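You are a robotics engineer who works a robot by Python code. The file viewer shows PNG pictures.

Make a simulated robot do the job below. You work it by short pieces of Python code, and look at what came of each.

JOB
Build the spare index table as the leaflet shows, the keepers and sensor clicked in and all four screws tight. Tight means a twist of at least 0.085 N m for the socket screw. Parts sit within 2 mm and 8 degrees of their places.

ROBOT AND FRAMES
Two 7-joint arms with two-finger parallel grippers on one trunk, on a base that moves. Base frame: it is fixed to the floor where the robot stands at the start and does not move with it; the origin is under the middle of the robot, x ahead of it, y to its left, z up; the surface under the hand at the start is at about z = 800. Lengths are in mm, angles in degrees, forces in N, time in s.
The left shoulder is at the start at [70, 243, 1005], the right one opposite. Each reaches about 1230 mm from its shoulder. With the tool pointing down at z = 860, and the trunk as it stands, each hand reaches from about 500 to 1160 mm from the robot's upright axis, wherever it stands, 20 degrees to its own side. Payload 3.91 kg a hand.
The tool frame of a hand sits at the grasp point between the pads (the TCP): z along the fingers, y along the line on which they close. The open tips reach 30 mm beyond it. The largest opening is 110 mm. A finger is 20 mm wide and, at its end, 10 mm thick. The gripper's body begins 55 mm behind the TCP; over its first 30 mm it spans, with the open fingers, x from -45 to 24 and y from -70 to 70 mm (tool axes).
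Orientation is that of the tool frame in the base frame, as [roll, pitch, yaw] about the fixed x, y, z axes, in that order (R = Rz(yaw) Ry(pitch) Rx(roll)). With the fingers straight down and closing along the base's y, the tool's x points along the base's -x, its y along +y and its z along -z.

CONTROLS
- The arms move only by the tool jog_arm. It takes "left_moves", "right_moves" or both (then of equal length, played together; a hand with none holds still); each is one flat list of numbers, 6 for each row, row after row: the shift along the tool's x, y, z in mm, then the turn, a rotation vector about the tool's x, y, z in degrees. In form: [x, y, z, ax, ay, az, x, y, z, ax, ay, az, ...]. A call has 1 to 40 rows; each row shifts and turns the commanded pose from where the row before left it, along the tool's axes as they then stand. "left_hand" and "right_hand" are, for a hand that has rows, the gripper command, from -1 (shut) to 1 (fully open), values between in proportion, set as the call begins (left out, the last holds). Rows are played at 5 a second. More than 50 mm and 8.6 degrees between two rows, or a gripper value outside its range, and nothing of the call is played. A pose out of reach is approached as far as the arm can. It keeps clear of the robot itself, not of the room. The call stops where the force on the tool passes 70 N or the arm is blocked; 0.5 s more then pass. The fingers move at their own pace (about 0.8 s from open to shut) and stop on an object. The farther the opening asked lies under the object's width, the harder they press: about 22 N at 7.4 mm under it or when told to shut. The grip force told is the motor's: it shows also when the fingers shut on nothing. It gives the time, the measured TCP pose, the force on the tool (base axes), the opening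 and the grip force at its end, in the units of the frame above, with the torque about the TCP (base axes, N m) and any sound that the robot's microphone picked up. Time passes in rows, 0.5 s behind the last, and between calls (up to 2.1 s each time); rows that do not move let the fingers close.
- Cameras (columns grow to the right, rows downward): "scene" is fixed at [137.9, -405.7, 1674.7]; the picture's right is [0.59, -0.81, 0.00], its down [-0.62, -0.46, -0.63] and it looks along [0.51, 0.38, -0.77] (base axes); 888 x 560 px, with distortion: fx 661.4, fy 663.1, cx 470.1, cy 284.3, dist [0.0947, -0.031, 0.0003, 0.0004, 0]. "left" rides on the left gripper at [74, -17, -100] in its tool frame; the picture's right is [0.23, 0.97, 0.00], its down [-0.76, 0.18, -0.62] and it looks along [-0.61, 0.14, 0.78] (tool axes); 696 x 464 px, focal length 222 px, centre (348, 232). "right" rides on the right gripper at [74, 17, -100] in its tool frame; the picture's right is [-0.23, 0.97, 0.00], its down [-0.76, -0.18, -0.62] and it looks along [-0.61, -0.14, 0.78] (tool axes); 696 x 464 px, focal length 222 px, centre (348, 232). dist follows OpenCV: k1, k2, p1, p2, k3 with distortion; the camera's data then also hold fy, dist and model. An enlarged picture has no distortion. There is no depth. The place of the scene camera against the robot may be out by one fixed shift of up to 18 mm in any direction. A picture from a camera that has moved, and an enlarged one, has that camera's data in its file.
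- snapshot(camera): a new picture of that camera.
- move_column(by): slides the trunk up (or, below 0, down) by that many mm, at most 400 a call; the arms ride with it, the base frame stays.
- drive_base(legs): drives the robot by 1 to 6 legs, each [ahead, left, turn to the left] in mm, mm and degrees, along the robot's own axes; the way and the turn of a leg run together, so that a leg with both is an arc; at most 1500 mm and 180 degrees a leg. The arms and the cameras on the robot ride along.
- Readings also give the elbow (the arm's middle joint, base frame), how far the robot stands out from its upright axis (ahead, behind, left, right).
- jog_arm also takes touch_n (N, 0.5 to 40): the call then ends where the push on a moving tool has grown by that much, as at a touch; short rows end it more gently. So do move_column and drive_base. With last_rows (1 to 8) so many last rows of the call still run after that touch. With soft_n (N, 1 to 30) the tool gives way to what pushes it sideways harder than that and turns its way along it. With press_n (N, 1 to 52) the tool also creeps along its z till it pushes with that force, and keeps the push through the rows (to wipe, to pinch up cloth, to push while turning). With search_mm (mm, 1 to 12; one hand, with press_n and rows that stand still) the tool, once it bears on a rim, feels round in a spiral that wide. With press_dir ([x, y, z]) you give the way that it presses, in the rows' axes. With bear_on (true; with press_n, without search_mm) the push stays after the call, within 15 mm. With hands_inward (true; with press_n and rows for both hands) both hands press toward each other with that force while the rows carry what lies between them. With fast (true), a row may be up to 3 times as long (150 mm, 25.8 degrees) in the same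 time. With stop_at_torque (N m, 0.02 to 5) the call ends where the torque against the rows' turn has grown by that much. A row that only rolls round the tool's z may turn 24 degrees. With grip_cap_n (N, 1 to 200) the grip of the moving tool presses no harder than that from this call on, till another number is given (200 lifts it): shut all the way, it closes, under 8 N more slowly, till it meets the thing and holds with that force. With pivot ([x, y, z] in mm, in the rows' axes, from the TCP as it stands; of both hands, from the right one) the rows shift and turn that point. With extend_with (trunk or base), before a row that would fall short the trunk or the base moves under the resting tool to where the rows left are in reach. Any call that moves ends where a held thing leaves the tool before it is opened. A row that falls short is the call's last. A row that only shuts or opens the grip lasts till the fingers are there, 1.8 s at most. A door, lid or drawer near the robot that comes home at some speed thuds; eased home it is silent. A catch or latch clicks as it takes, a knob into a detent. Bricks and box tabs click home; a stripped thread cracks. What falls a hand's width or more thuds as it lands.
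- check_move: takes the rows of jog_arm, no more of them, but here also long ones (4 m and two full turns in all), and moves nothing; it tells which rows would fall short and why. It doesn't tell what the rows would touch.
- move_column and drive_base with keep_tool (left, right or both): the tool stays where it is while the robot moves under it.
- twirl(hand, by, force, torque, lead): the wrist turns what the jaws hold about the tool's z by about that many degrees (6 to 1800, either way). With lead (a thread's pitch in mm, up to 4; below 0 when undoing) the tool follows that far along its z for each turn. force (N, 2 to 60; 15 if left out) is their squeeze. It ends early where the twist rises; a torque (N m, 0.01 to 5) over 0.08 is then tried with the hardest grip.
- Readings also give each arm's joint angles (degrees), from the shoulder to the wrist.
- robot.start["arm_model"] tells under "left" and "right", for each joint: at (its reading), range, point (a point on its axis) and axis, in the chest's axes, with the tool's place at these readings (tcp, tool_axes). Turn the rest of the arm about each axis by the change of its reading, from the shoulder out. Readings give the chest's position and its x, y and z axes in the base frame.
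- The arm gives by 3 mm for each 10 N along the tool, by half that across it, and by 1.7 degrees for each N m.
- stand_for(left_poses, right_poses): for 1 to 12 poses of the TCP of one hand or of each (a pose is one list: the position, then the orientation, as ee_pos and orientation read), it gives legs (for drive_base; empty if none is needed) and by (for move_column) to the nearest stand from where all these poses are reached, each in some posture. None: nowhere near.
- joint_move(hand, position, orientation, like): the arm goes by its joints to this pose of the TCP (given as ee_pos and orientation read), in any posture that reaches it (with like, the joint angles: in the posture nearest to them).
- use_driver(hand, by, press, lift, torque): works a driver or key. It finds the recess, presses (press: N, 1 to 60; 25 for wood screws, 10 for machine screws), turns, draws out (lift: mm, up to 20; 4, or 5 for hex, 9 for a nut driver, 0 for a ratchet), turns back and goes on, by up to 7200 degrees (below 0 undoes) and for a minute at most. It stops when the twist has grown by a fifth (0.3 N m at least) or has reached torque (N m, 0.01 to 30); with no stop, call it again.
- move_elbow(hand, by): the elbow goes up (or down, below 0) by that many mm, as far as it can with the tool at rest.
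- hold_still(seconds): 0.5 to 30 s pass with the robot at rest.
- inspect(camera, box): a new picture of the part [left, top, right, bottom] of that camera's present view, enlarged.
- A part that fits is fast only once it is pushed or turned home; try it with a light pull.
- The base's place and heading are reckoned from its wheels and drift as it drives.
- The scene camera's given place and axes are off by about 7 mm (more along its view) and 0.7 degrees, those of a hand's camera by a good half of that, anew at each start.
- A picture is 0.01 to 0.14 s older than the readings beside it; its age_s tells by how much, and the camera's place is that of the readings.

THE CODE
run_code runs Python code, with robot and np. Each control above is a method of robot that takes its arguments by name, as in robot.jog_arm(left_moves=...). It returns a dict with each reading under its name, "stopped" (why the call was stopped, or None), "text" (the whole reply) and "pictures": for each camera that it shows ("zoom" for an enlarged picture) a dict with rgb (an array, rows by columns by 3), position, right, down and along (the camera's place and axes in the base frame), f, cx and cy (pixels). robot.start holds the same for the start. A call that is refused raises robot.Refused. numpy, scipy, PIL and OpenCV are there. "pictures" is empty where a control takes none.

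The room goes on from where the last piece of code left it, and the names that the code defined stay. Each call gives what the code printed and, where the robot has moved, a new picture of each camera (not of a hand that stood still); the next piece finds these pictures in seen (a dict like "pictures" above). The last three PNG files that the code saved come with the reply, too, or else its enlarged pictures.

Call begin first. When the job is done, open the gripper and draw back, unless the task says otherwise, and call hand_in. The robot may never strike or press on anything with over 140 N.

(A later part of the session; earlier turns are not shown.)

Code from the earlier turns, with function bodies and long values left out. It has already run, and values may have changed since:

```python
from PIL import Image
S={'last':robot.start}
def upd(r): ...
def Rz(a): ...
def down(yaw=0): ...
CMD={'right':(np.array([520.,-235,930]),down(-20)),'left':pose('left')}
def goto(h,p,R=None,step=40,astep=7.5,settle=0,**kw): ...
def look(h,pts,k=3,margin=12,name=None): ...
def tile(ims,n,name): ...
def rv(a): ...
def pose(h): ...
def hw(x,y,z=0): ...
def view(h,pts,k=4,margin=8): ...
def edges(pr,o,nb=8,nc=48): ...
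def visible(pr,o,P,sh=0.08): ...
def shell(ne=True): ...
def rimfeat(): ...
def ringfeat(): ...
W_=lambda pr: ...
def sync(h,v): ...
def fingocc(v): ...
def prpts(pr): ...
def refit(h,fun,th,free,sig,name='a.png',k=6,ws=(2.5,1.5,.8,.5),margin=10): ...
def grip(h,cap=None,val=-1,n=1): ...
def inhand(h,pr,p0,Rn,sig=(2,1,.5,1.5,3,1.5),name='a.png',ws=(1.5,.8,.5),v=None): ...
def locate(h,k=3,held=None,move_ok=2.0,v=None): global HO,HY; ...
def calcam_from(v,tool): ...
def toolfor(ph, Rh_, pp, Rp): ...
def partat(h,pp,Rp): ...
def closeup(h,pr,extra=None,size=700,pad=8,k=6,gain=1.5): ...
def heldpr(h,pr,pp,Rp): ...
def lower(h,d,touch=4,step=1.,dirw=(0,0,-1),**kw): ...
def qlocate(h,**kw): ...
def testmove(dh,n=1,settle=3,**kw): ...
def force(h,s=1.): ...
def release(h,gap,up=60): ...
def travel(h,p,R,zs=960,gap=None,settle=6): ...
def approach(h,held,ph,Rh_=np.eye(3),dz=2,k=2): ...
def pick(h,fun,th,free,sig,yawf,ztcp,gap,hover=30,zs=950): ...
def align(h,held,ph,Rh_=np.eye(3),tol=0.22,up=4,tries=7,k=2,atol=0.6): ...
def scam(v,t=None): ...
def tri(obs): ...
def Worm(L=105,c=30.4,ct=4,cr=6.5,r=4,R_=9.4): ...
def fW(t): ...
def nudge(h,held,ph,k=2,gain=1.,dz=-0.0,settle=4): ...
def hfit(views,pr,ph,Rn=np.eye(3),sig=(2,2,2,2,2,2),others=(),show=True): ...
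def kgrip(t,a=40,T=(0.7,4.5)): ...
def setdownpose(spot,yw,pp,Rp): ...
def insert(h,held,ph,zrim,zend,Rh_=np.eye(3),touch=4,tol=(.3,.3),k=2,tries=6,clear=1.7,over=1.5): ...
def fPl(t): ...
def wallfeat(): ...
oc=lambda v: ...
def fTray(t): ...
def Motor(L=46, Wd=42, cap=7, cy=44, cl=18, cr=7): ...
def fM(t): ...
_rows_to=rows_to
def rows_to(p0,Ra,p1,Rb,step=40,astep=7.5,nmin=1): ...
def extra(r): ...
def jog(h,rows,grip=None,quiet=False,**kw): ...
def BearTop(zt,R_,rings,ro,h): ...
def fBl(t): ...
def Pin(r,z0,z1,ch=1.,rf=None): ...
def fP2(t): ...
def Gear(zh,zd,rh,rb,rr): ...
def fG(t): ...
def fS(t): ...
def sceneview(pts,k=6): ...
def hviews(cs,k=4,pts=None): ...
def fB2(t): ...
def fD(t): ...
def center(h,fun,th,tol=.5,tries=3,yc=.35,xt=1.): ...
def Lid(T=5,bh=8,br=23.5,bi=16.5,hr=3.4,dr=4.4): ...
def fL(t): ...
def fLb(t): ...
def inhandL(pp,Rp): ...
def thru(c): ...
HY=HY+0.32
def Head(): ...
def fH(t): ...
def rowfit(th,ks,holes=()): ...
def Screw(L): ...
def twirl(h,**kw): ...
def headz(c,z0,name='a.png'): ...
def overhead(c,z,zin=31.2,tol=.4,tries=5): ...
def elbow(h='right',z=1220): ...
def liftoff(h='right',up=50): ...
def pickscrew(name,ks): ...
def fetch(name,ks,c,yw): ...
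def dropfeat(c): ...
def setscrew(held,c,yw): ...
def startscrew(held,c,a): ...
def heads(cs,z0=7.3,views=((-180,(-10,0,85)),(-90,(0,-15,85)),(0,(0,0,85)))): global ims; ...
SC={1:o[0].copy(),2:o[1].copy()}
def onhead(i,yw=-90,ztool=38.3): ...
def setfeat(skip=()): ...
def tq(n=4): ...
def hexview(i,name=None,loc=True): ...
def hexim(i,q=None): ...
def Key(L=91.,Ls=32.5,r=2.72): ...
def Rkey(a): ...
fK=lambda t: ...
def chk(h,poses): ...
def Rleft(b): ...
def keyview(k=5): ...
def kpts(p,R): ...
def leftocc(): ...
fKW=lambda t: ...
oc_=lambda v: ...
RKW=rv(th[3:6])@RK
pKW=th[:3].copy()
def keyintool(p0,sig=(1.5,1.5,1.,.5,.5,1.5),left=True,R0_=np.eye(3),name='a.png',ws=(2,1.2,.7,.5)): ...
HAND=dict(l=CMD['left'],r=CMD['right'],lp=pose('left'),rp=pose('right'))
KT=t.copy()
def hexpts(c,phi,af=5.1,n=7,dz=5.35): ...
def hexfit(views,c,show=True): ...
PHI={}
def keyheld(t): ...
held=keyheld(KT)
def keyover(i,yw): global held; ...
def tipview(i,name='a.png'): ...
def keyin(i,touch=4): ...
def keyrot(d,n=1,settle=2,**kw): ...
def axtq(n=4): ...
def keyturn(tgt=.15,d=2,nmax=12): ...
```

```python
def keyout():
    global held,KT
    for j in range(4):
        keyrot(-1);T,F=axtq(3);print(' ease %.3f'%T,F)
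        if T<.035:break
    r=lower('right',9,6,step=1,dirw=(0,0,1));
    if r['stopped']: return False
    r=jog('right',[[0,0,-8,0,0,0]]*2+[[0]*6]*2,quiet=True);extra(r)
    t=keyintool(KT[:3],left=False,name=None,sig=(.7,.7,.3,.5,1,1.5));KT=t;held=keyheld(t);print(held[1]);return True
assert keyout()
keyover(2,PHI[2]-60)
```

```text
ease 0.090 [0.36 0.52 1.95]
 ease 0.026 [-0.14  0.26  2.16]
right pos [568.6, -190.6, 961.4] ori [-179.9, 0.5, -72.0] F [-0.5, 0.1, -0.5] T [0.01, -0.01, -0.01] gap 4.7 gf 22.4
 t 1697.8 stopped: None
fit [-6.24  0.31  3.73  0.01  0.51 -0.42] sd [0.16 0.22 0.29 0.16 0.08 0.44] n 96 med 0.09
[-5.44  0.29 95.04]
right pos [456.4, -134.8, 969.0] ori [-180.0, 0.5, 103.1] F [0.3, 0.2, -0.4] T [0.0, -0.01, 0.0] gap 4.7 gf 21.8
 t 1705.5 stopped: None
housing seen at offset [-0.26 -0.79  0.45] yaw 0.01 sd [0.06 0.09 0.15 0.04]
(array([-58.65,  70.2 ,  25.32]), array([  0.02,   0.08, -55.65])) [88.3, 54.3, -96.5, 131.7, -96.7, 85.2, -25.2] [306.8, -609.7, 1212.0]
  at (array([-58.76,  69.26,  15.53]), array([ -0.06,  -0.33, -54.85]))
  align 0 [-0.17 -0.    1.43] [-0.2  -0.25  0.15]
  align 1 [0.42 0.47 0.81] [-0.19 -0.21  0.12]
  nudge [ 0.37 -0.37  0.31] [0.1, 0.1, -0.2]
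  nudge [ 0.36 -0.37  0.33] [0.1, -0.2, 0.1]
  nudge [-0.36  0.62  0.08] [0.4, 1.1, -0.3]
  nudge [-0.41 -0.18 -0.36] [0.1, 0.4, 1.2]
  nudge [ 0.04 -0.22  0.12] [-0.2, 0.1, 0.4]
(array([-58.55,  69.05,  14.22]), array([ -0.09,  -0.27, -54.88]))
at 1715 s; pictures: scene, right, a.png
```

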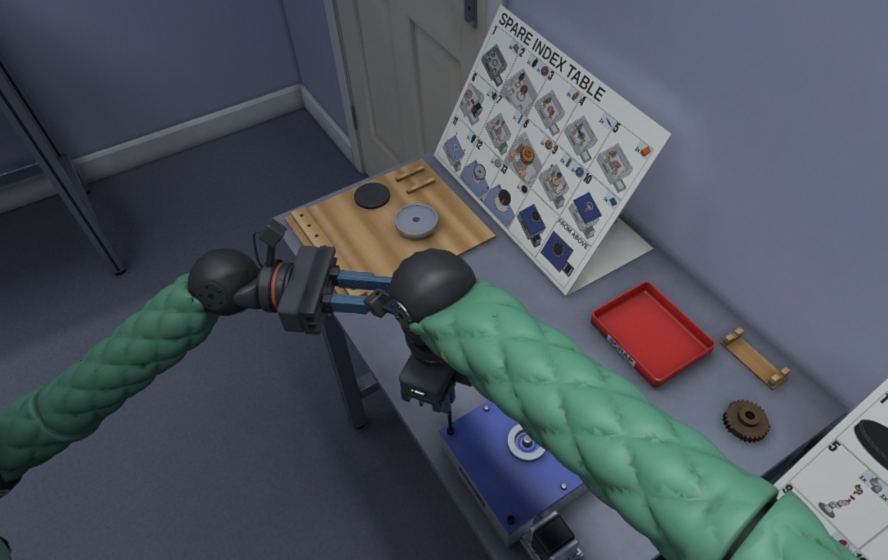

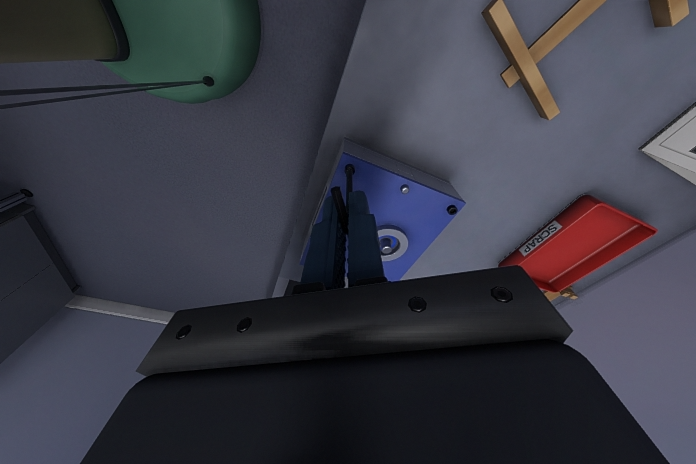

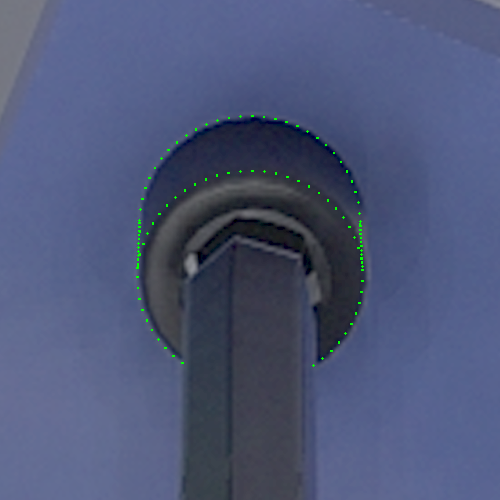

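```python
e=keyin(2);assert e[2]<10.2
tot,T=keyturn(.155,4,30);print(S['last']['right_joint angles']);qlocate('right',held=held,k=3);print(partat('right',*held[1:]));tipview(2)
```

```text
right pos [456.3, -135.6, 952.2] ori [180.0, 0.8, 103.8] F [-0.8, -0.2, 0.7] T [0.02, 0.01, -0.02] gap 4.7 gf 21.9
 t 1717.6 stopped: stopped in row 10 (right hand): the force on the tool changed by as much as was asked; the commanded pose now lies on the row's line, as far along as the tool got
  >> stopped in row 10 (right hand): the force on the tool changed by as much as was asked; the commanded pose now lies on the row's line, as far along as the tool got
end (array([-58.38,  69.39,   9.4 ]), array([ -0.16,  -0.22, -54.87]))
(array([0.04, 0.03, 0.  ]), array([-0.58,  0.49,  1.41]), np.float64(0.021602468994692866))
4 yaw 100.0 T -0.017 [-0.52  0.34  1.26] gap 4.7
8 yaw 95.9 T 0.003 [-1.    0.47  1.59] gap 4.7
12 yaw 91.8 T 0.014 [-0.15  0.37  1.47] gap 4.7
16 yaw 88.2 T 0.020 [-0.54 -1.06  1.6 ] gap 4.7
20 yaw 84.1 T 0.030 [-0.04  0.18  1.72] gap 4.7
24 yaw 80.2 T 0.021 [-0.11  0.12  1.73] gap 4.7
28 yaw 76.2 T 0.050 [0.15 0.4  1.57] gap 4.7
32 yaw 72.4 T 0.053 [0.15 0.12 1.48] gap 4.7
36 yaw 68.4 T 0.044 [-0.09  0.02  1.4 ] gap 4.7
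40 yaw 64.2 T 0.074 [-0.78  1.01  1.25] gap 4.7
44 yaw 60.3 T 0.033 [-0.51 -0.15  1.56] gap 4.7
48 yaw 56.4 T 0.060 [-0.68 -0.09  1.6 ] gap 4.7
52 yaw 52.2 T 0.092 [-1.08  0.8   1.43] gap 4.7
56 yaw 48.4 T 0.072 [-0.83  0.19  1.7 ] gap 4.7
60 yaw 44.4 T 0.096 [-1.28  0.7   1.58] gap 4.7
64 yaw 40.5 T 0.101 [-1.15 -0.43  1.62] gap 4.7
68 yaw 36.2 T 0.092 [-0.7  -0.37  1.71] gap 4.7
72 yaw 32.3 T 0.115 [-0.55  0.45  1.38] gap 4.7
76 yaw 28.4 T 0.121 [-1.14  0.01  1.55] gap 4.7
80 yaw 24.1 T 0.130 [-0.89 -0.49  1.81] gap 4.7
84 yaw 20.6 T 0.132 [-1.12 -0.72  1.66] gap 4.7
88 yaw 16.4 T 0.175 [-1.53 -0.25  1.64] gap 4.7
[83.5, 54.6, -93.0, 130.0, -97.8, 86.3, 59.5]
(array([-57.64,  69.55,   9.09]), array([  -0.5 ,    0.19, -142.45]))
at 1782 s; pictures: scene, right, a.png
```

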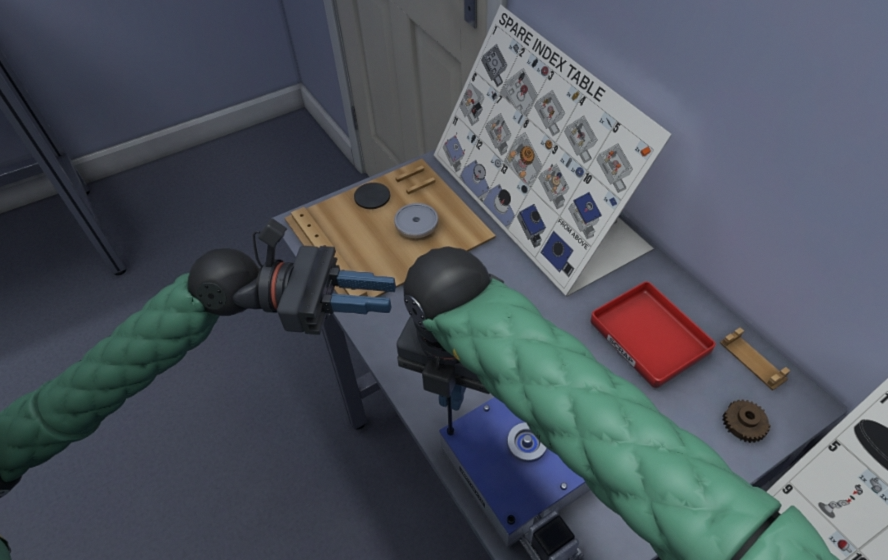

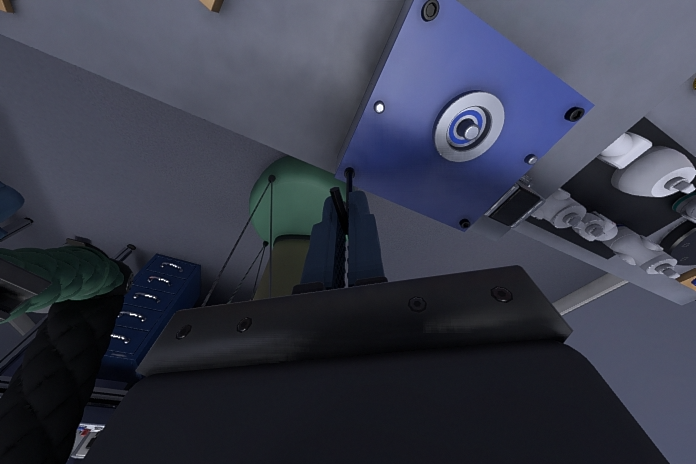

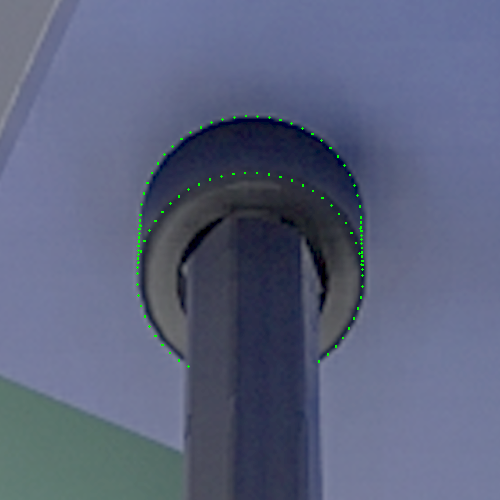

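```python
print(axtq(8))
assert keyout()
keyover(0,PHI[0])
e=keyin(0)
```

```text
(np.float64(0.12319880957310943), array([-1.15, -0.4 ,  1.58]))
 ease 0.025 [0.22 0.26 1.49]
right pos [463.5, -140.6, 959.6] ori [-179.7, 0.6, 17.0] F [-0.1, 0.5, 0.0] T [0.06, 0.0, 0.01] gap 4.7 gf 22.3
 t 1791.0 stopped: None
fit [-6.51  0.23  3.75  0.06 -0.03 -0.39] sd [0.16 0.24 0.29 0.17 0.07 0.48] n 94 med 0.09
[-6.55  0.13 95.06]
right pos [398.6, -268.7, 968.3] ori [179.8, 0.2, 170.5] F [0.6, -0.8, -0.5] T [0.02, 0.04, -0.01] gap 4.7 gf 21.8
 t 1798.2 stopped: None
housing seen at offset [ 0.21 -0.66  0.51] yaw -0.01 sd [0.06 0.03 0.09 0.03]
(array([-60.33, -68.71,  24.78]), array([ 0.17, -0.28, 11.73])) [87.0, 73.8, -96.0, 138.2, -97.9, 84.4, -105.5] [147.8, -701.4, 1213.9]
  at (array([-58.4 , -68.97,  16.03]), array([-0.19,  0.11, 12.22]))
  align 0 [ 0.81 -0.38  1.93] [-0.2   0.09  0.22]
  align 1 [-0.42  0.51  0.36] [-0.19  0.04  0.23]
  nudge [-0.51 -0.37 -0.21] [-0.2, -0.1, -0.2]
  nudge [-0.09 -0.39  0.18] [-0.5, -0.5, 0.0]
  nudge [-0.08 -0.37  0.13] [0.2, 0.4, -1.2]
  nudge [ 0.06  0.2  -0.06] [0.5, 0.6, 0.0]
(array([-59.15, -68.39,  14.04]), array([-0.22,  0.11, 12.22]))
right pos [403.4, -269.9, 953.6] ori [-179.8, -0.3, 171.0] F [-1.4, 0.4, -0.6] T [0.04, 0.08, -0.01] gap 4.7 gf 22.5
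 t 1809.0 stopped: stopped in row 10 (right hand): the force on the tool changed by as much as was asked; the commanded pose now lies on the row's line, as far along as the tool got
  >> stopped in row 10 (right hand): the force on the tool changed by as much as was asked; the commanded pose now lies on the row's line, as far along as the tool got
end (array([-58.61, -68.57,   9.42]), array([-0.26,  0.34, 12.2 ]))
(array([-0.08,  0.02, -0.01]), array([-0.42, -0.46,  0.88]), np.float64(0.023570226039551584))
at 1810 s; pictures: scene, right, a.png
```

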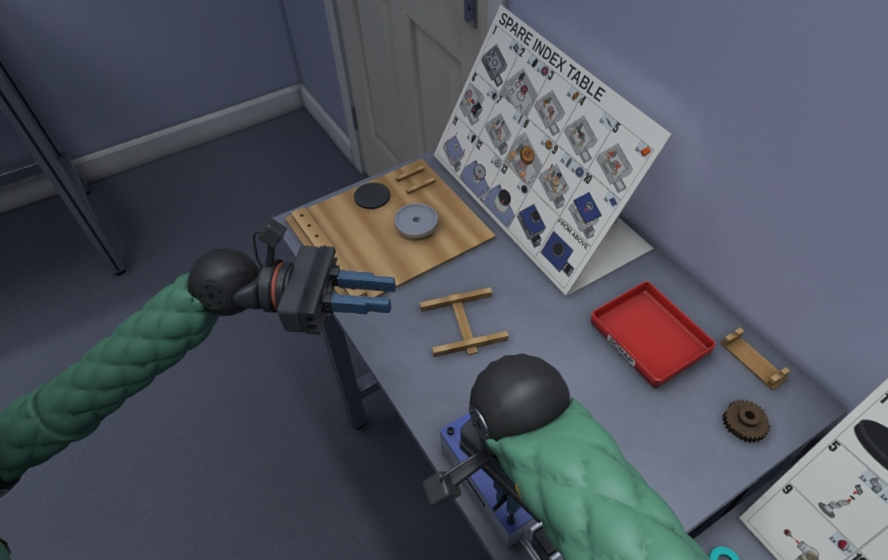

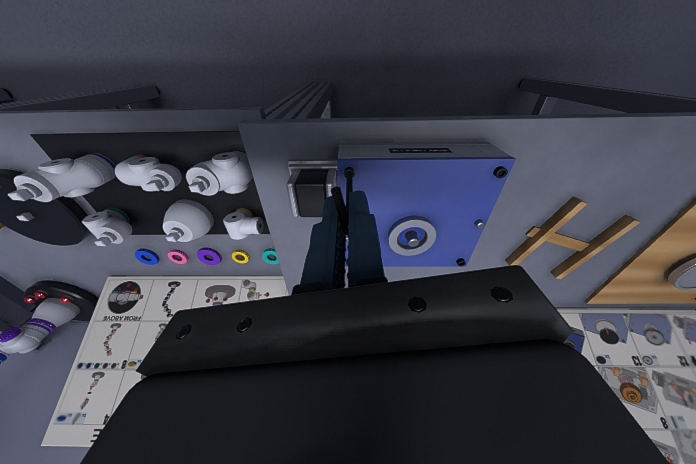

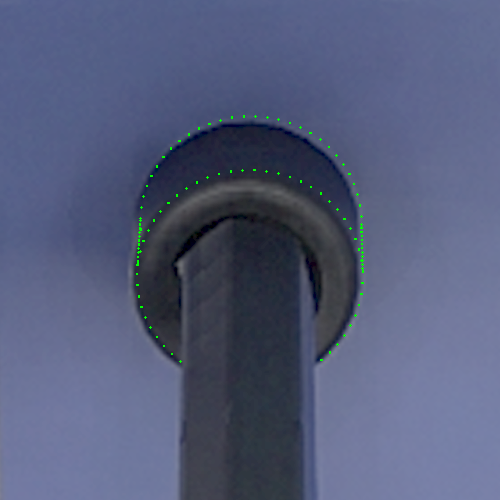

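```python
assert e[2]<10.2
tot,T=keyturn(.16,3,8)
if T<.16: tot,T=keyturn(.16,4,24)
print(axtq(8));print(S['last']['right_joint angles']);qlocate('right',held=held,k=3);print(partat('right',*held[1:]));tipview(0)
```

```text
3 yaw 168.0 T -0.009 [-0.79 -0.04 -0.03] gap 4.7
6 yaw 165.0 T 0.008 [-0.57  0.45 -0.01] gap 4.7
9 yaw 161.9 T 0.017 [-0.36 -0.01 -0.08] gap 4.7
12 yaw 159.0 T 0.020 [0.07 0.02 0.12] gap 4.7
15 yaw 155.8 T 0.040 [ 0.3  -0.71  0.12] gap 4.7
18 yaw 152.9 T 0.016 [-0.63  0.47 -0.15] gap 4.7
21 yaw 150.1 T 0.033 [-0.22  0.15 -0.04] gap 4.7
24 yaw 147.0 T 0.020 [-0.61  0.32 -0.07] gap 4.7
4 yaw 143.1 T 0.031 [ 0.78 -0.93  0.15] gap 4.7
8 yaw 138.9 T 0.048 [ 0.75 -0.93 -0.03] gap 4.7
12 yaw 134.9 T 0.032 [-0.55  0.04  0.05] gap 4.7
16 yaw 131.1 T 0.050 [-0.59 -0.05 -0.03] gap 4.7
20 yaw 127.3 T 0.067 [ 0.03 -1.24 -0.1 ] gap 4.7
24 yaw 123.4 T 0.067 [-0.22  0.21  0.01] gap 4.7
28 yaw 119.1 T 0.106 [-0.65  0.09  0.09] gap 4.7
32 yaw 115.3 T 0.089 [-1.32 -0.59 -0.1 ] gap 4.7
36 yaw 111.2 T 0.111 [-0.74  0.13 -0.06] gap 4.7
40 yaw 107.3 T 0.128 [-0.87  0.13  0.11] gap 4.7
44 yaw 103.3 T 0.109 [-0.98  0.12  0.26] gap 4.7
48 yaw 99.3 T 0.133 [-0.6   0.46  0.1 ] gap 4.7
52 yaw 95.3 T 0.107 [-0.6  -0.05  0.09] gap 4.7
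56 yaw 91.4 T 0.178 [-0.59 -0.16 -0.06] gap 4.7
(np.float64(0.1254269123446664), array([-0.29, -0.15,  0.06]))
[84.3, 72.6, -94.5, 137.0, -98.7, 84.0, -26.2]
(array([-58.94, -68.25,  10.1 ]), array([  0.32,   0.42, -67.54]))
at 1875 s; pictures: scene, right, a.png
```

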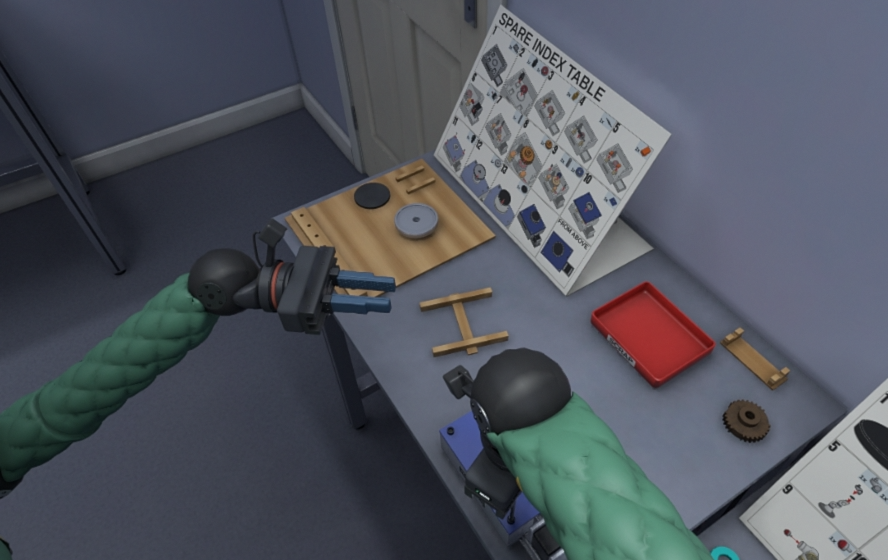

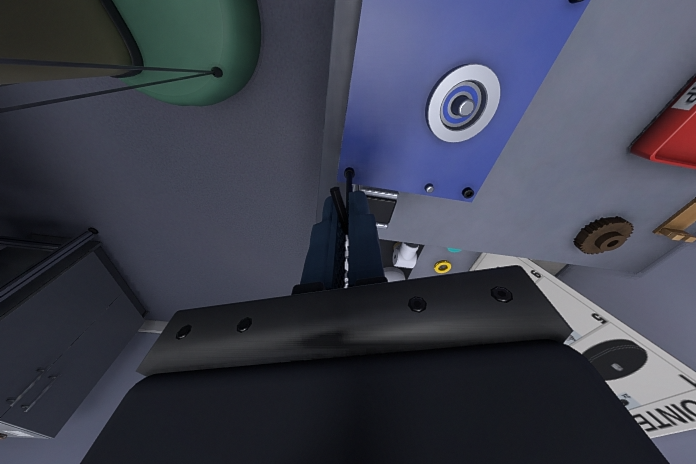

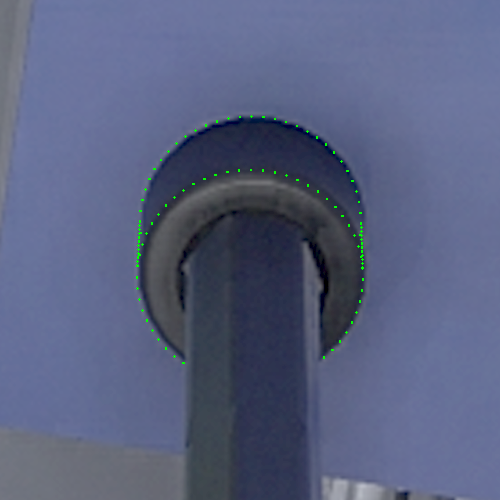

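```python
for j in range(3):
    r=keyrot(4);print('yaw',r['right_orientation'][2],'T0 %.2f'%r['right_ft_torque'][2],axtq(5))
for j in range(5):
    r=keyrot(-1);print('back yaw',r['right_orientation'][2],axtq(3))
upd(robot.hold_still(seconds=15))
for j in range(5):
    r=keyrot(1);print('again yaw',r['right_orientation'][2],axtq(3))
tipview(0)
```

```text
yaw 87.2 T0 0.25 (np.float64(0.1649817653105042), array([-0.88,  0.13, -0.02]))
yaw 83.4 T0 0.24 (np.float64(0.19574433996946258), array([-0.31,  0.  ,  0.1 ]))
yaw 79.1 T0 0.27 (np.float64(0.20255886706342807), array([-0.4 ,  0.41,  1.79]))
back yaw 79.9 (np.float64(0.13196663077666076), array([-0.49, -1.15,  1.72]))
back yaw 80.8 (np.float64(0.09436906179399748), array([-0.76,  0.17,  1.65]))
back yaw 81.7 (np.float64(0.012693090109544825), array([-1.04,  0.34,  1.48]))
back yaw 82.8 (np.float64(0.0008992636036558835), array([-0.77, -0.34,  0.13]))
back yaw 83.7 (np.float64(0.015001935318986685), array([-1.49, -0.4 , -0.  ]))
again yaw 82.7 (np.float64(-0.008620740432949508), array([-0.82,  0.18,  1.44]))
again yaw 82.0 (np.float64(0.02898168619802159), array([-0.98,  0.22,  0.24]))
again yaw 81.1 (np.float64(0.07850247075369698), array([-0.88,  0.31,  1.84]))
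again yaw 80.2 (np.float64(0.16961004947466748), array([-1.11,  0.  ,  1.53]))
again yaw 79.3 (np.float64(0.13726360856692912), array([-0.68,  0.11,  1.39]))
at 1922 s; pictures: scene, right, a.png
```

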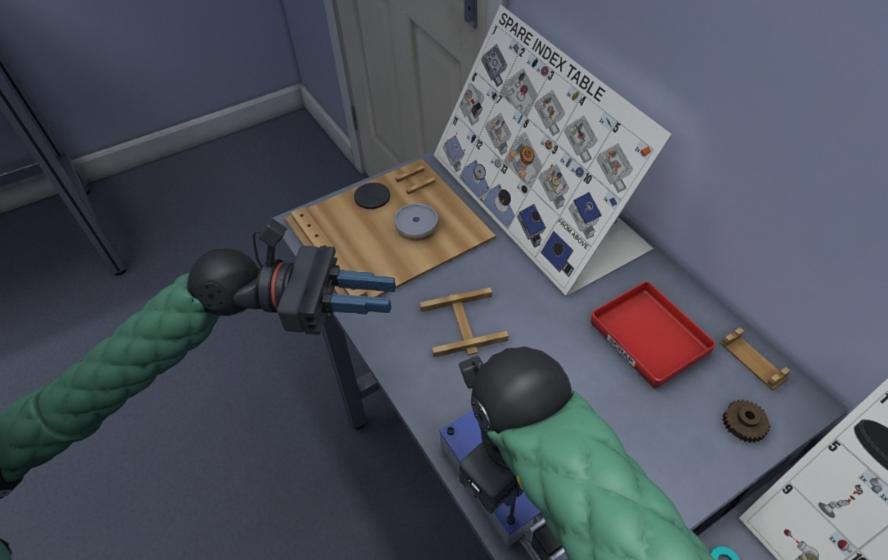

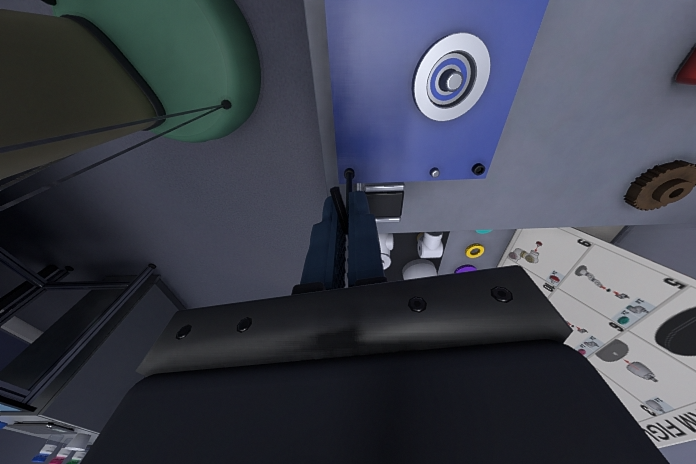

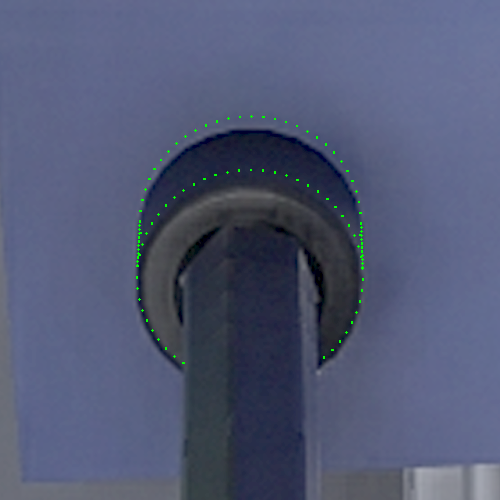

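```python
assert keyout()
keyover(1,PHI[1]-120)
e=keyin(1)
```

```text
ease 0.081 [-0.16  0.15  0.11]
 ease 0.015 [-0.81  0.06  1.36]
right pos [407.6, -264.5, 962.8] ori [179.5, -0.6, 80.7] F [0.1, 0.1, -0.4] T [0.0, 0.02, -0.01] gap 4.7 gf 22.1
 t 1928.4 stopped: None
fit [-6.58  0.23  3.78  0.15 -0.57 -0.4 ] sd [0.15 0.24 0.29 0.18 0.07 0.49] n 94 med 0.08
[-7.48 -0.   95.08]
right pos [519.0, -307.0, 970.7] ori [179.7, -0.5, 73.6] F [0.0, -0.3, 0.4] T [0.01, 0.0, -0.02] gap 4.7 gf 22.2
 t 1931.9 stopped: None
housing seen at offset [-0.34 -0.3  -0.29] yaw -0.05 sd [0.05 0.04 0.12 0.03]
(array([ 59.17, -69.73,  26.53]), array([  0.13,  -0.12, -85.12])) [86.3, 69.3, -93.2, 122.8, -95.2, 84.4, -19.7] [185.2, -684.9, 1211.3]
  at (array([ 58.8 , -68.64,  16.08]), array([  0.17,  -0.12, -85.12]))
  align 0 [0.09 0.47 1.98] [ 0.04 -0.18 -0.12]
  align 1 [-0.26  0.12  1.18] [-0.02 -0.15 -0.12]
  nudge [-0.07 -0.75  0.1 ] [0.0, 0.6, 0.0]
  nudge [-0.58  0.03  0.06] [-0.1, 0.5, 0.3]
  nudge [ 0.13 -0.01 -0.07] [-0.8, 0.1, 0.5]
(array([ 58.83, -69.13,  14.03]), array([  0.14,  -0.09, -85.13]))
right pos [520.6, -306.5, 952.6] ori [180.0, -0.6, 73.5] F [-2.1, 0.3, -0.3] T [0.05, 0.09, -0.02] gap 4.7 gf 22.3
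 t 1941.4 stopped: stopped in row 10 (right hand): the force on the tool changed by as much as was asked; the commanded pose now lies on the row's line, as far along as the tool got
  >> stopped in row 10 (right hand): the force on the tool changed by as much as was asked; the commanded pose now lies on the row's line, as far along as the tool got
end (array([ 59.08, -69.1 ,   9.08]), array([ -0.08,   0.13, -85.14]))
(array([0.02, 0.11, 0.01]), array([-1.09,  0.52,  0.04]), np.float64(0.016996731711975948))
at 1943 s; pictures: scene, right, a.png
```

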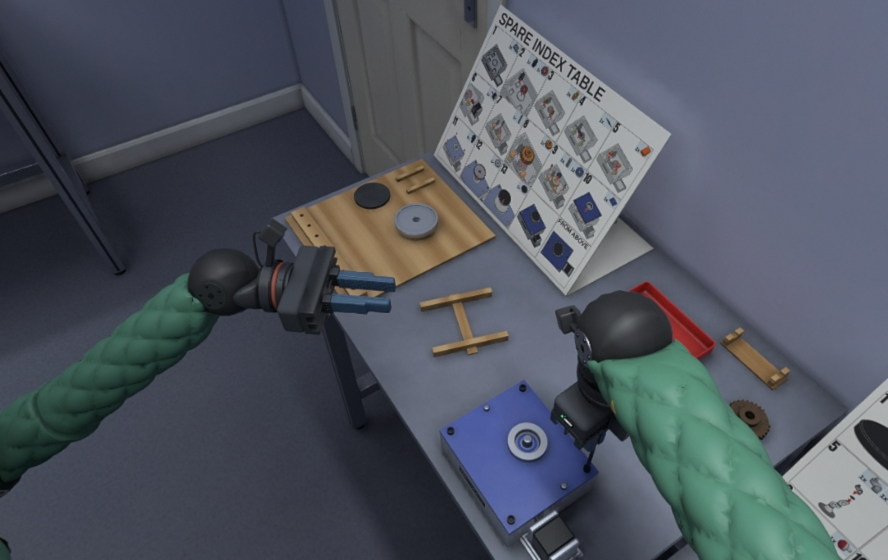

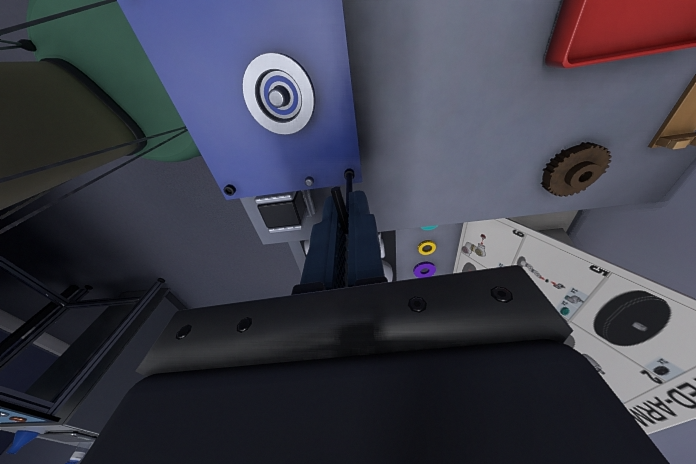

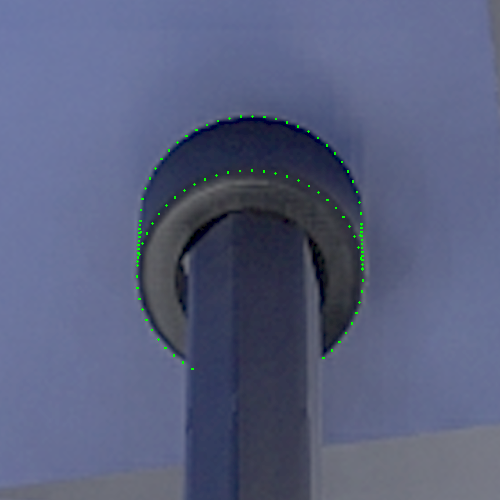

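```python
assert e[2]<10.2
def keyturn2(tgt=.15,d=4,nmax=28):
    tot=0;hist=[]
    for j in range(nmax):
        r=keyrot(d);tot+=d;T,F=axtq(4);hist.append(T)
        print(tot,'yaw',r['right_orientation'][2],'T0 %.2f T %.3f'%(r['right_ft_torque'][2],T),F)
        if np.mean(hist[-2:])>=tgt or np.linalg.norm(F[:2])>6 or T>tgt+.05:break
    return tot,T
tot,T=keyturn2(.15);print(S['last']['right_joint angles']);qlocate('right',held=held,k=3);print(partat('right',*held[1:]));tipview(1)
```

```text
4 yaw 69.5 T0 0.04 T 0.023 [-0.91  0.99  2.52]
8 yaw 65.7 T0 0.03 T 0.017 [-0.4   0.04  0.17]
12 yaw 61.6 T0 0.06 T 0.027 [-1.05  0.44 -0.2 ]
16 yaw 57.6 T0 0.08 T 0.026 [-0.58 -0.05  0.06]
20 yaw 53.7 T0 0.10 T 0.060 [-0.48 -0.1  -0.06]
24 yaw 49.7 T0 0.06 T 0.070 [-0.72 -0.33 -0.07]
28 yaw 45.6 T0 0.06 T 0.035 [-0.95  0.11  0.05]
32 yaw 41.7 T0 0.15 T 0.066 [-0.76  0.03 -0.03]
36 yaw 37.9 T0 0.13 T 0.051 [-0.62 -0.26 -0.07]
40 yaw 33.6 T0 0.11 T 0.087 [-1.78 -0.4  -0.05]
44 yaw 29.9 T0 0.18 T 0.106 [-0.72 -0.66 -0.05]
48 yaw 25.9 T0 0.14 T 0.110 [-0.75 -0.4   2.17]
52 yaw 22.1 T0 0.12 T 0.124 [-0.87 -0.91  2.19]
56 yaw 18.0 T0 0.22 T 0.156 [-0.77 -0.11  2.15]
60 yaw 13.9 T0 0.22 T 0.141 [-1.01 -0.42  2.27]
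64 yaw 9.8 T0 0.15 T 0.139 [0.36 0.76 0.07]
68 yaw 6.1 T0 0.19 T 0.140 [-0.99 -0.5   1.81]
72 yaw 1.7 T0 0.26 T 0.191 [-1.08 -1.03  2.21]
[83.4, 69.0, -91.9, 121.7, -97.2, 84.2, 51.5]
(array([ 59.74, -68.98,   9.16]), array([   0.09,   -0.08, -157.02]))
at 1992 s; pictures: scene, right, a.png
```

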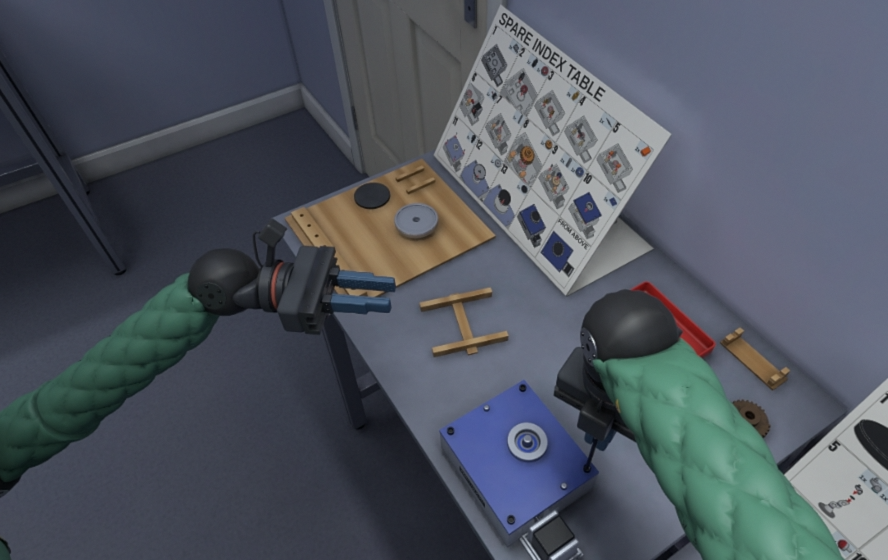

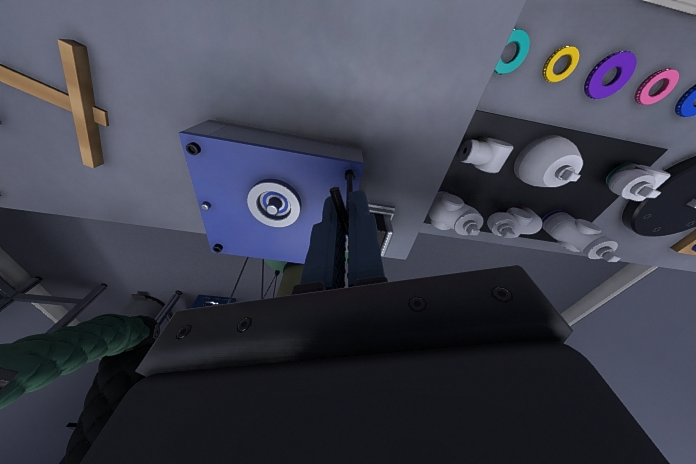

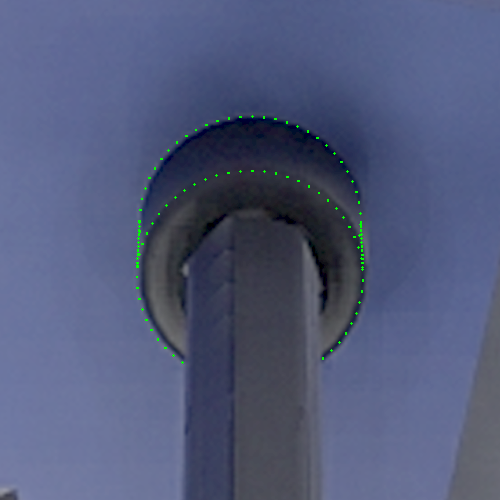

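```python
assert keyout()
HV2=[]
for yw,c in ((-180,(-10,0,132)),(-90,(0,-15,132)),(0,(0,0,132))):
    travel('right',hw(*c),down(HY+yw),zs=980,settle=5)
    v=view('right',[hw(i*72,j*82) for i in(-1,1) for j in(1,-1)],6,3);HV2.append(qlocate('right',v=v,held=held))
ims=[];PH2={}
for i in range(4): PH2[i],q_=hexfit(HV2,SC[i]);print(i,PH2[i],q_,'expected',(PHI[i]-{0:92,1:72,2:88,3:94}[i])%60)
tile(ims,6,'a.png');ims=[]
for i in range(4): hfit(HV2,Head(),SC[i],sig=(1,1,2,.1,.1,.01),show=False)
```

```text
ease 0.058 [-0.6   0.65  1.33]
 ease 0.032 [-0.07 -0.2   0.21]
right pos [524.8, -312.4, 961.0] ori [179.9, -0.9, 3.3] F [0.0, -1.0, -0.5] T [-0.01, 0.0, 0.0] gap 4.7 gf 22.3
 t 1998.7 stopped: None
fit [-6.71  0.19  3.81  0.15 -1.35 -0.33] sd [0.16 0.25 0.29 0.18 0.07 0.49] n 93 med 0.08
[-8.86 -0.05 95.09]
right pos [477.3, -224.8, 979.4] ori [-179.9, -0.3, -21.0] F [-0.6, 0.0, 0.4] T [0.01, 0.0, 0.03] gap 4.7 gf 22.0
 t 2001.6 stopped: None
right pos [482.8, -241.3, 979.7] ori [-179.6, -0.2, 69.1] F [-0.6, 0.3, 0.1] T [0.0, -0.02, 0.01] gap 4.7 gf 22.1
 t 2005.3 stopped: None
right pos [488.7, -227.4, 980.0] ori [-179.8, 0.0, 159.0] F [-0.1, 0.2, 0.0] T [-0.03, 0.0, -0.01] gap 4.7 gf 21.7
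 t 2009.0 stopped: None
0 49.0 1.3129552652272192 expected 40.0
1 31.0 1.2975132420448283 expected 23.0
2 46.0 1.2465121636790761 expected 37.0
3 16.0 1.2838412800008314 expected 7.0
fit [-59.22 -68.61   6.02   0.01  -0.01  -0.  ] sd [0.05 0.06 0.14 0.1  0.1  0.01] n 270 med 0.05
fit [ 58.7  -69.1    6.11   0.01   0.01   0.  ] sd [0.05 0.07 0.15 0.1  0.1  0.01] n 254 med 0.06
fit [-58.57  69.28   6.13  -0.01  -0.01  -0.  ] sd [0.06 0.05 0.15 0.1  0.1  0.01] n 253 med 0.05
fit [59.32 68.76  6.08 -0.01  0.01  0.  ] sd [0.05 0.05 0.15 0.1  0.1  0.01] n 253 med 0.06
at 2009 s; pictures: scene, right, a.png
```

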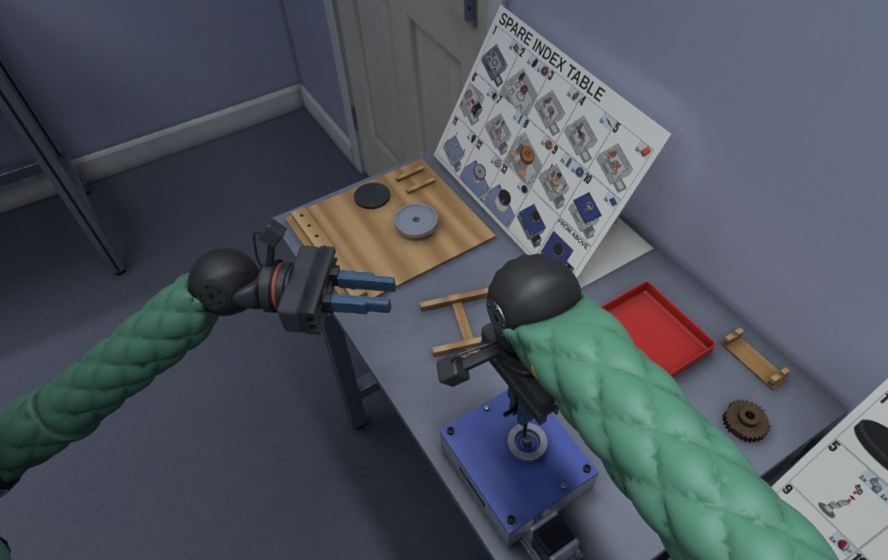

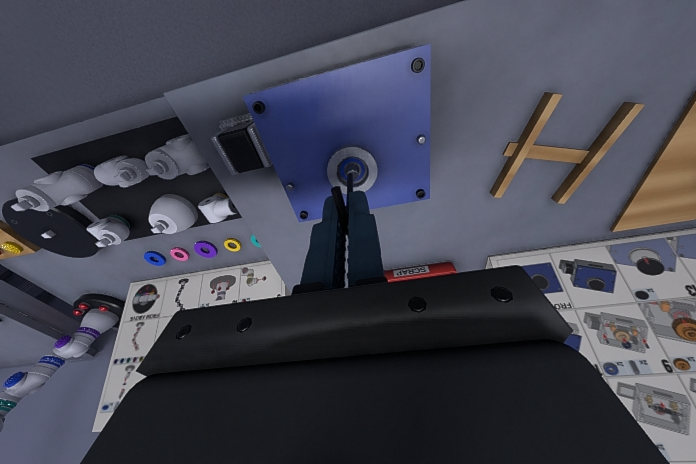

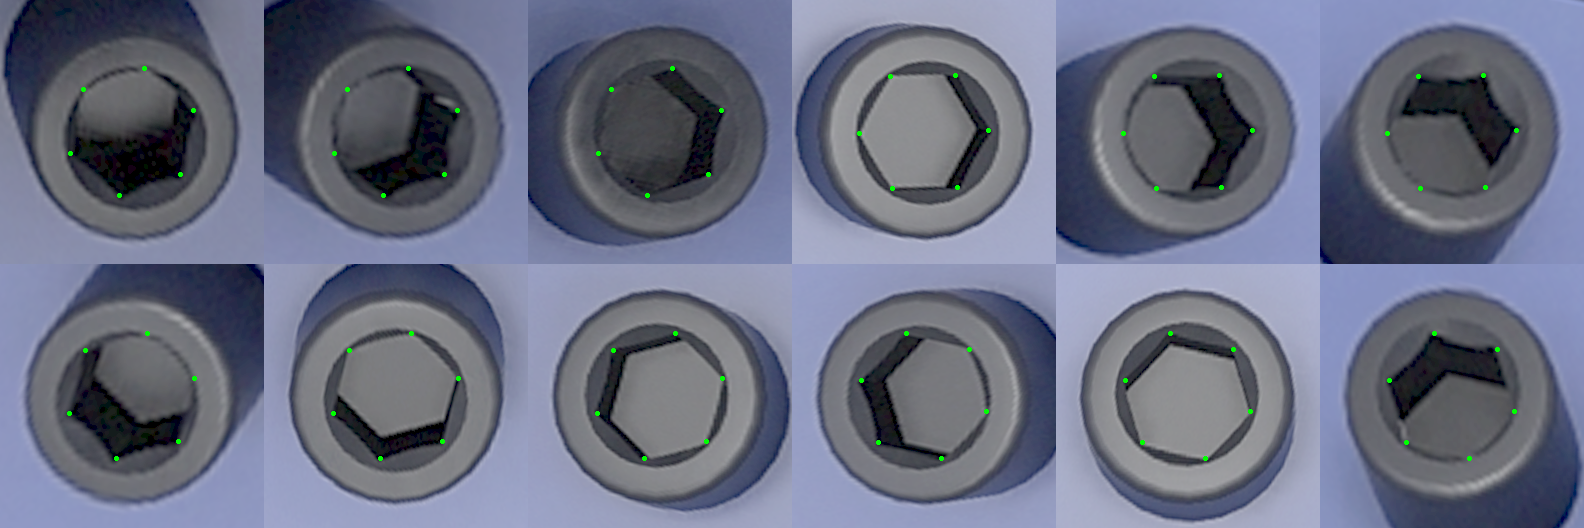

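```python
def recheck(i,yw):
    global KT,held
    KT=keyintool(KT[:3],left=False,name=None,sig=(.7,.7,.3,.5,2,1.5));held=keyheld(KT)
    keyover(i,yw);e=keyin(i);assert e[2]<10.3
    keyturn2(.155,2,9);assert keyout()
recheck(2,PH2[2]-120)
recheck(3,PH2[3]-120)
```

```text
fit [-6.79  0.15  3.82 -0.01 -1.28 -0.09] sd [0.15 0.3  0.29 0.21 0.07 0.57] n 91 med 0.07
right pos [457.7, -135.1, 968.8] ori [-180.0, -1.3, 85.0] F [0.3, 0.0, -0.7] T [0.01, 0.01, 0.01] gap 4.7 gf 21.9
 t 2012.9 stopped: None
housing seen at offset [-0.23 -0.89 -0.03] yaw -0.05 sd [0.04 0.07 0.12 0.04]
(array([-58.23,  69.5 ,  26.  ]), array([ -0.01,  -0.03, -74.06])) [85.6, 55.0, -93.4, 131.5, -96.8, 85.2, -8.1] [302.7, -613.7, 1197.8]
  at (array([-58.86,  69.17,  15.61]), array([  0.06,  -0.05, -74.04]))
  align 0 [-0.26 -0.1   1.51] [ 0.01 -0.07 -0.04]
  align 1 [0.08 0.9  0.61] [ 0.03 -0.05 -0.05]
  nudge [0.03 0.1  0.12] [0.5, 0.0, -0.2]
(array([-58.56,  69.37,  14.22]), array([ -0.  ,  -0.03, -74.06]))
right pos [459.0, -134.5, 951.6] ori [-179.8, -1.3, 85.0] F [-0.8, 0.8, 1.9] T [-0.01, 0.09, -0.02] gap 4.7 gf 21.8
 t 2019.9 stopped: stopped in row 10 (right hand): the force on the tool changed by as much as was asked; the commanded pose now lies on the row's line, as far along as the tool got
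  >> stopped in row 10 (right hand): the force on the tool changed by as much as was asked; the commanded pose now lies on the row's line, as far along as the tool got
end (array([-58.28,  69.23,   8.9 ]), array([ -0.11,   0.08, -74.06]))
(array([0.02, 0.07, 0.  ]), array([-0.84,  0.41,  1.67]), np.float64(0.01414213562373095))
2 yaw 83.1 T0 -0.02 T 0.003 [0.49 1.01 1.6 ]
4 yaw 81.2 T0 -0.02 T -0.014 [-0.37  1.12  1.53]
6 yaw 79.2 T0 -0.01 T 0.000 [-0.35  0.21  1.78]
8 yaw 77.3 T0 0.11 T 0.092 [ 0.46 -1.54  1.5 ]
10 yaw 75.8 T0 0.21 T 0.174 [-0.01 -0.36  1.79]
12 yaw 73.6 T0 0.21 T 0.158 [-0.17 -0.21  0.06]
 ease 0.101 [-0.17 -0.24 -0.02]
 ease 0.006 [ 0.2  -1.4   0.17]
right pos [458.3, -135.4, 961.1] ori [-179.8, -1.3, 75.0] F [-0.1, -0.9, -0.1] T [0.0, 0.02, -0.01] gap 4.7 gf 22.2
 t 2044.8 stopped: None
fit [-6.78  0.24  3.85 -0.12 -1.4  -0.37] sd [0.15 0.29 0.29 0.2  0.07 0.57] n 91 med 0.07
[-9.    0.44 95.13]
fit [-6.78  0.25  3.87 -0.11 -1.4  -0.39] sd [0.15 0.29 0.29 0.2  0.07 0.57] n 91 med 0.06
right pos [570.3, -179.8, 969.2] ori [-179.9, -1.4, 55.2] F [0.2, 1.0, 0.4] T [-0.06, -0.01, -0.03] gap 4.7 gf 22.0
 t 2048.4 stopped: None
housing seen at offset [ 0.2  -1.1   0.08] yaw -0.12 sd [0.06 0.04 0.09 0.02]
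(array([58.59, 69.15, 25.76]), array([   0.06,   -0.  , -103.47])) [84.7, 54.4, -90.8, 117.8, -95.7, 85.4, 8.4] [308.6, -609.1, 1195.0]
  at (array([59.58, 67.98, 16.16]), array([   0.11,   -0.37, -104.49]))
  align 0 [ 0.22 -0.73  2.06] [-0.2  -0.27 -0.49]
  align 1 [-0.43  0.6  -0.35] [0.09 0.29 0.01]
  nudge [ 0.08 -0.24  0.26] [-0.8, -0.5, -0.6]
(array([59.44, 68.48, 14.36]), array([  -0.2 ,    0.31, -103.99]))
right pos [570.7, -179.8, 951.4] ori [-179.6, -1.2, 54.7] F [-1.9, 0.7, 1.1] T [-0.04, 0.05, 0.01] gap 4.7 gf 22.1
 t 2055.1 stopped: None
end (array([59.39, 68.6 ,  8.73]), array([  -0.25,    0.2 , -104.01]))
(array([0.01, 0.06, 0.03]), array([-0.41,  0.15,  2.07]), np.float64(0.009428090415820633))
2 yaw 53.2 T0 0.01 T 0.012 [-0.5  -0.06  4.6 ]
4 yaw 51.0 T0 0.00 T 0.036 [-0.58  0.08  4.72]
6 yaw 49.4 T0 0.15 T 0.125 [-0.47 -0.05  4.76]
8 yaw 47.5 T0 0.28 T 0.170 [-0.91 -0.37  5.07]
10 yaw 45.5 T0 0.22 T 0.187 [-0.97 -0.57  5.06]
 ease 0.115 [0.62 0.21 4.88]
 ease 0.005 [ 0.05 -0.93  2.27]
right pos [573.5, -178.4, 960.1] ori [-179.6, -1.5, 46.8] F [0.2, 0.7, 0.2] T [0.02, -0.04, 0.02] gap 4.7 gf 22.6
 t 2077.0 stopped: None
fit [-6.9   0.24  3.89 -0.15 -1.7  -0.41] sd [0.16 0.29 0.29 0.21 0.07 0.58] n 90 med 0.09
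[-9.61  0.49 95.16]
at 2078 s; pictures: scene, right, a.png
```

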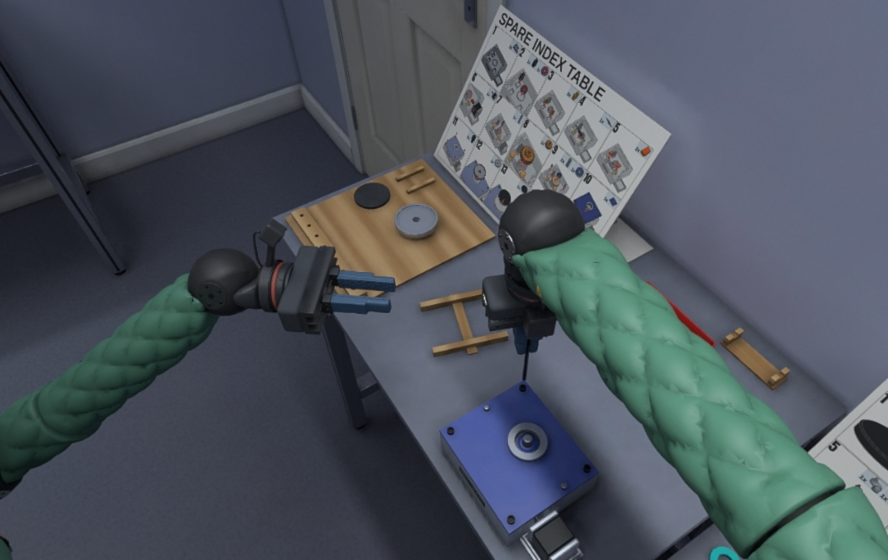

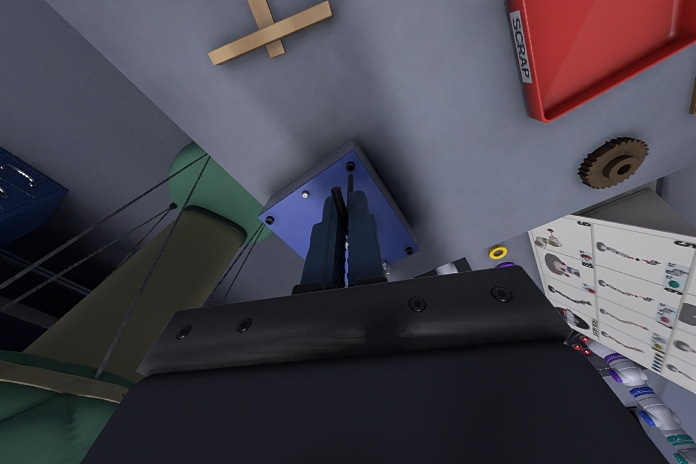

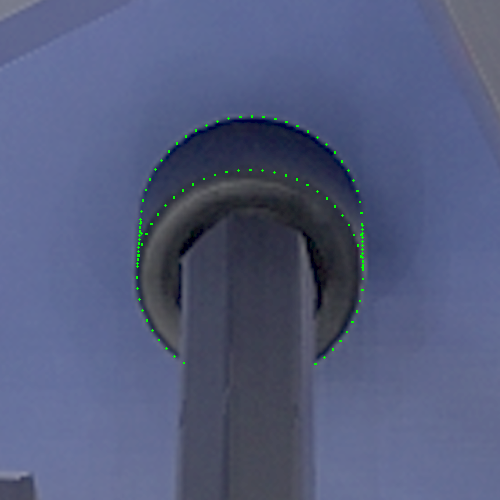

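```python
Rk=rv(KT[3:6]);Rt=RKW@Rk.T;pt=pKW-Rt@KT[:3]
r=travel('right',pt,Rt,zs=1053);print(r['right_joint angles'],r['right_elbow']);print(pose('right')[0],pt)
pl,Rl=HAND['l'];print(CMD['left'][0],pl)
r=goto('left',pl-Rl[:,2]*20,Rl,step=10,quiet=True);extra(r)
r=goto('left',pl,Rl,step=3,settle=4,touch_n=3);extra(r);print(r['left_joint angles'],r['left_elbow']);print(pose('left')[0],HAND['lp'][0])
p,R=CMD['right'];m=look('right',[p+R@np.array(q) for q in([-30,-30,50],[30,-30,50],[30,20,80],[-30,20,100],[0,0,100])],6,8);Image.fromarray((255*(m['rgb']/255.)**(1/1.5)).astype(np.uint8)).save('a.png')
z=robot.inspect(camera='left',box=[280,60,420,240]);Image.fromarray(z['pictures']['zoom']['rgb']).save('b.png')
```

```text
right pos [555.3, -69.4, 1053.7] ori [-180.0, -1.6, 30.6] F [-0.1, 0.3, 0.1] T [0.03, 0.03, 0.03] gap 4.7 gf 22.0
 t 2080.8 stopped: None
[90.0, 44.3, -87.8, 118.9, -90.5, 90.7, 44.1] [373.8, -543.4, 1229.2]
[ 556.33  -70.56 1053.92] [ 558.31  -69.56 1053.85]
[502.5   14.95 990.  ] [540. -50. 990.]
left pos [538.4, -48.4, 987.1] ori [43.9, -89.8, 75.7] F [0.5, 0.2, 0.2] T [0.02, -0.01, -0.01] gap 24.1 gf 0.0
 t 2084.7 stopped: None
[12.7, 10.5, -29.5, 123.6, 51.1, -42.1, 155.4] [108.6, 372.9, 711.7]
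[539.43 -49.56 987.32] [538.23 -47.96 988.62]
at 2085 s; pictures: scene, right, left, a.png, b.png
```

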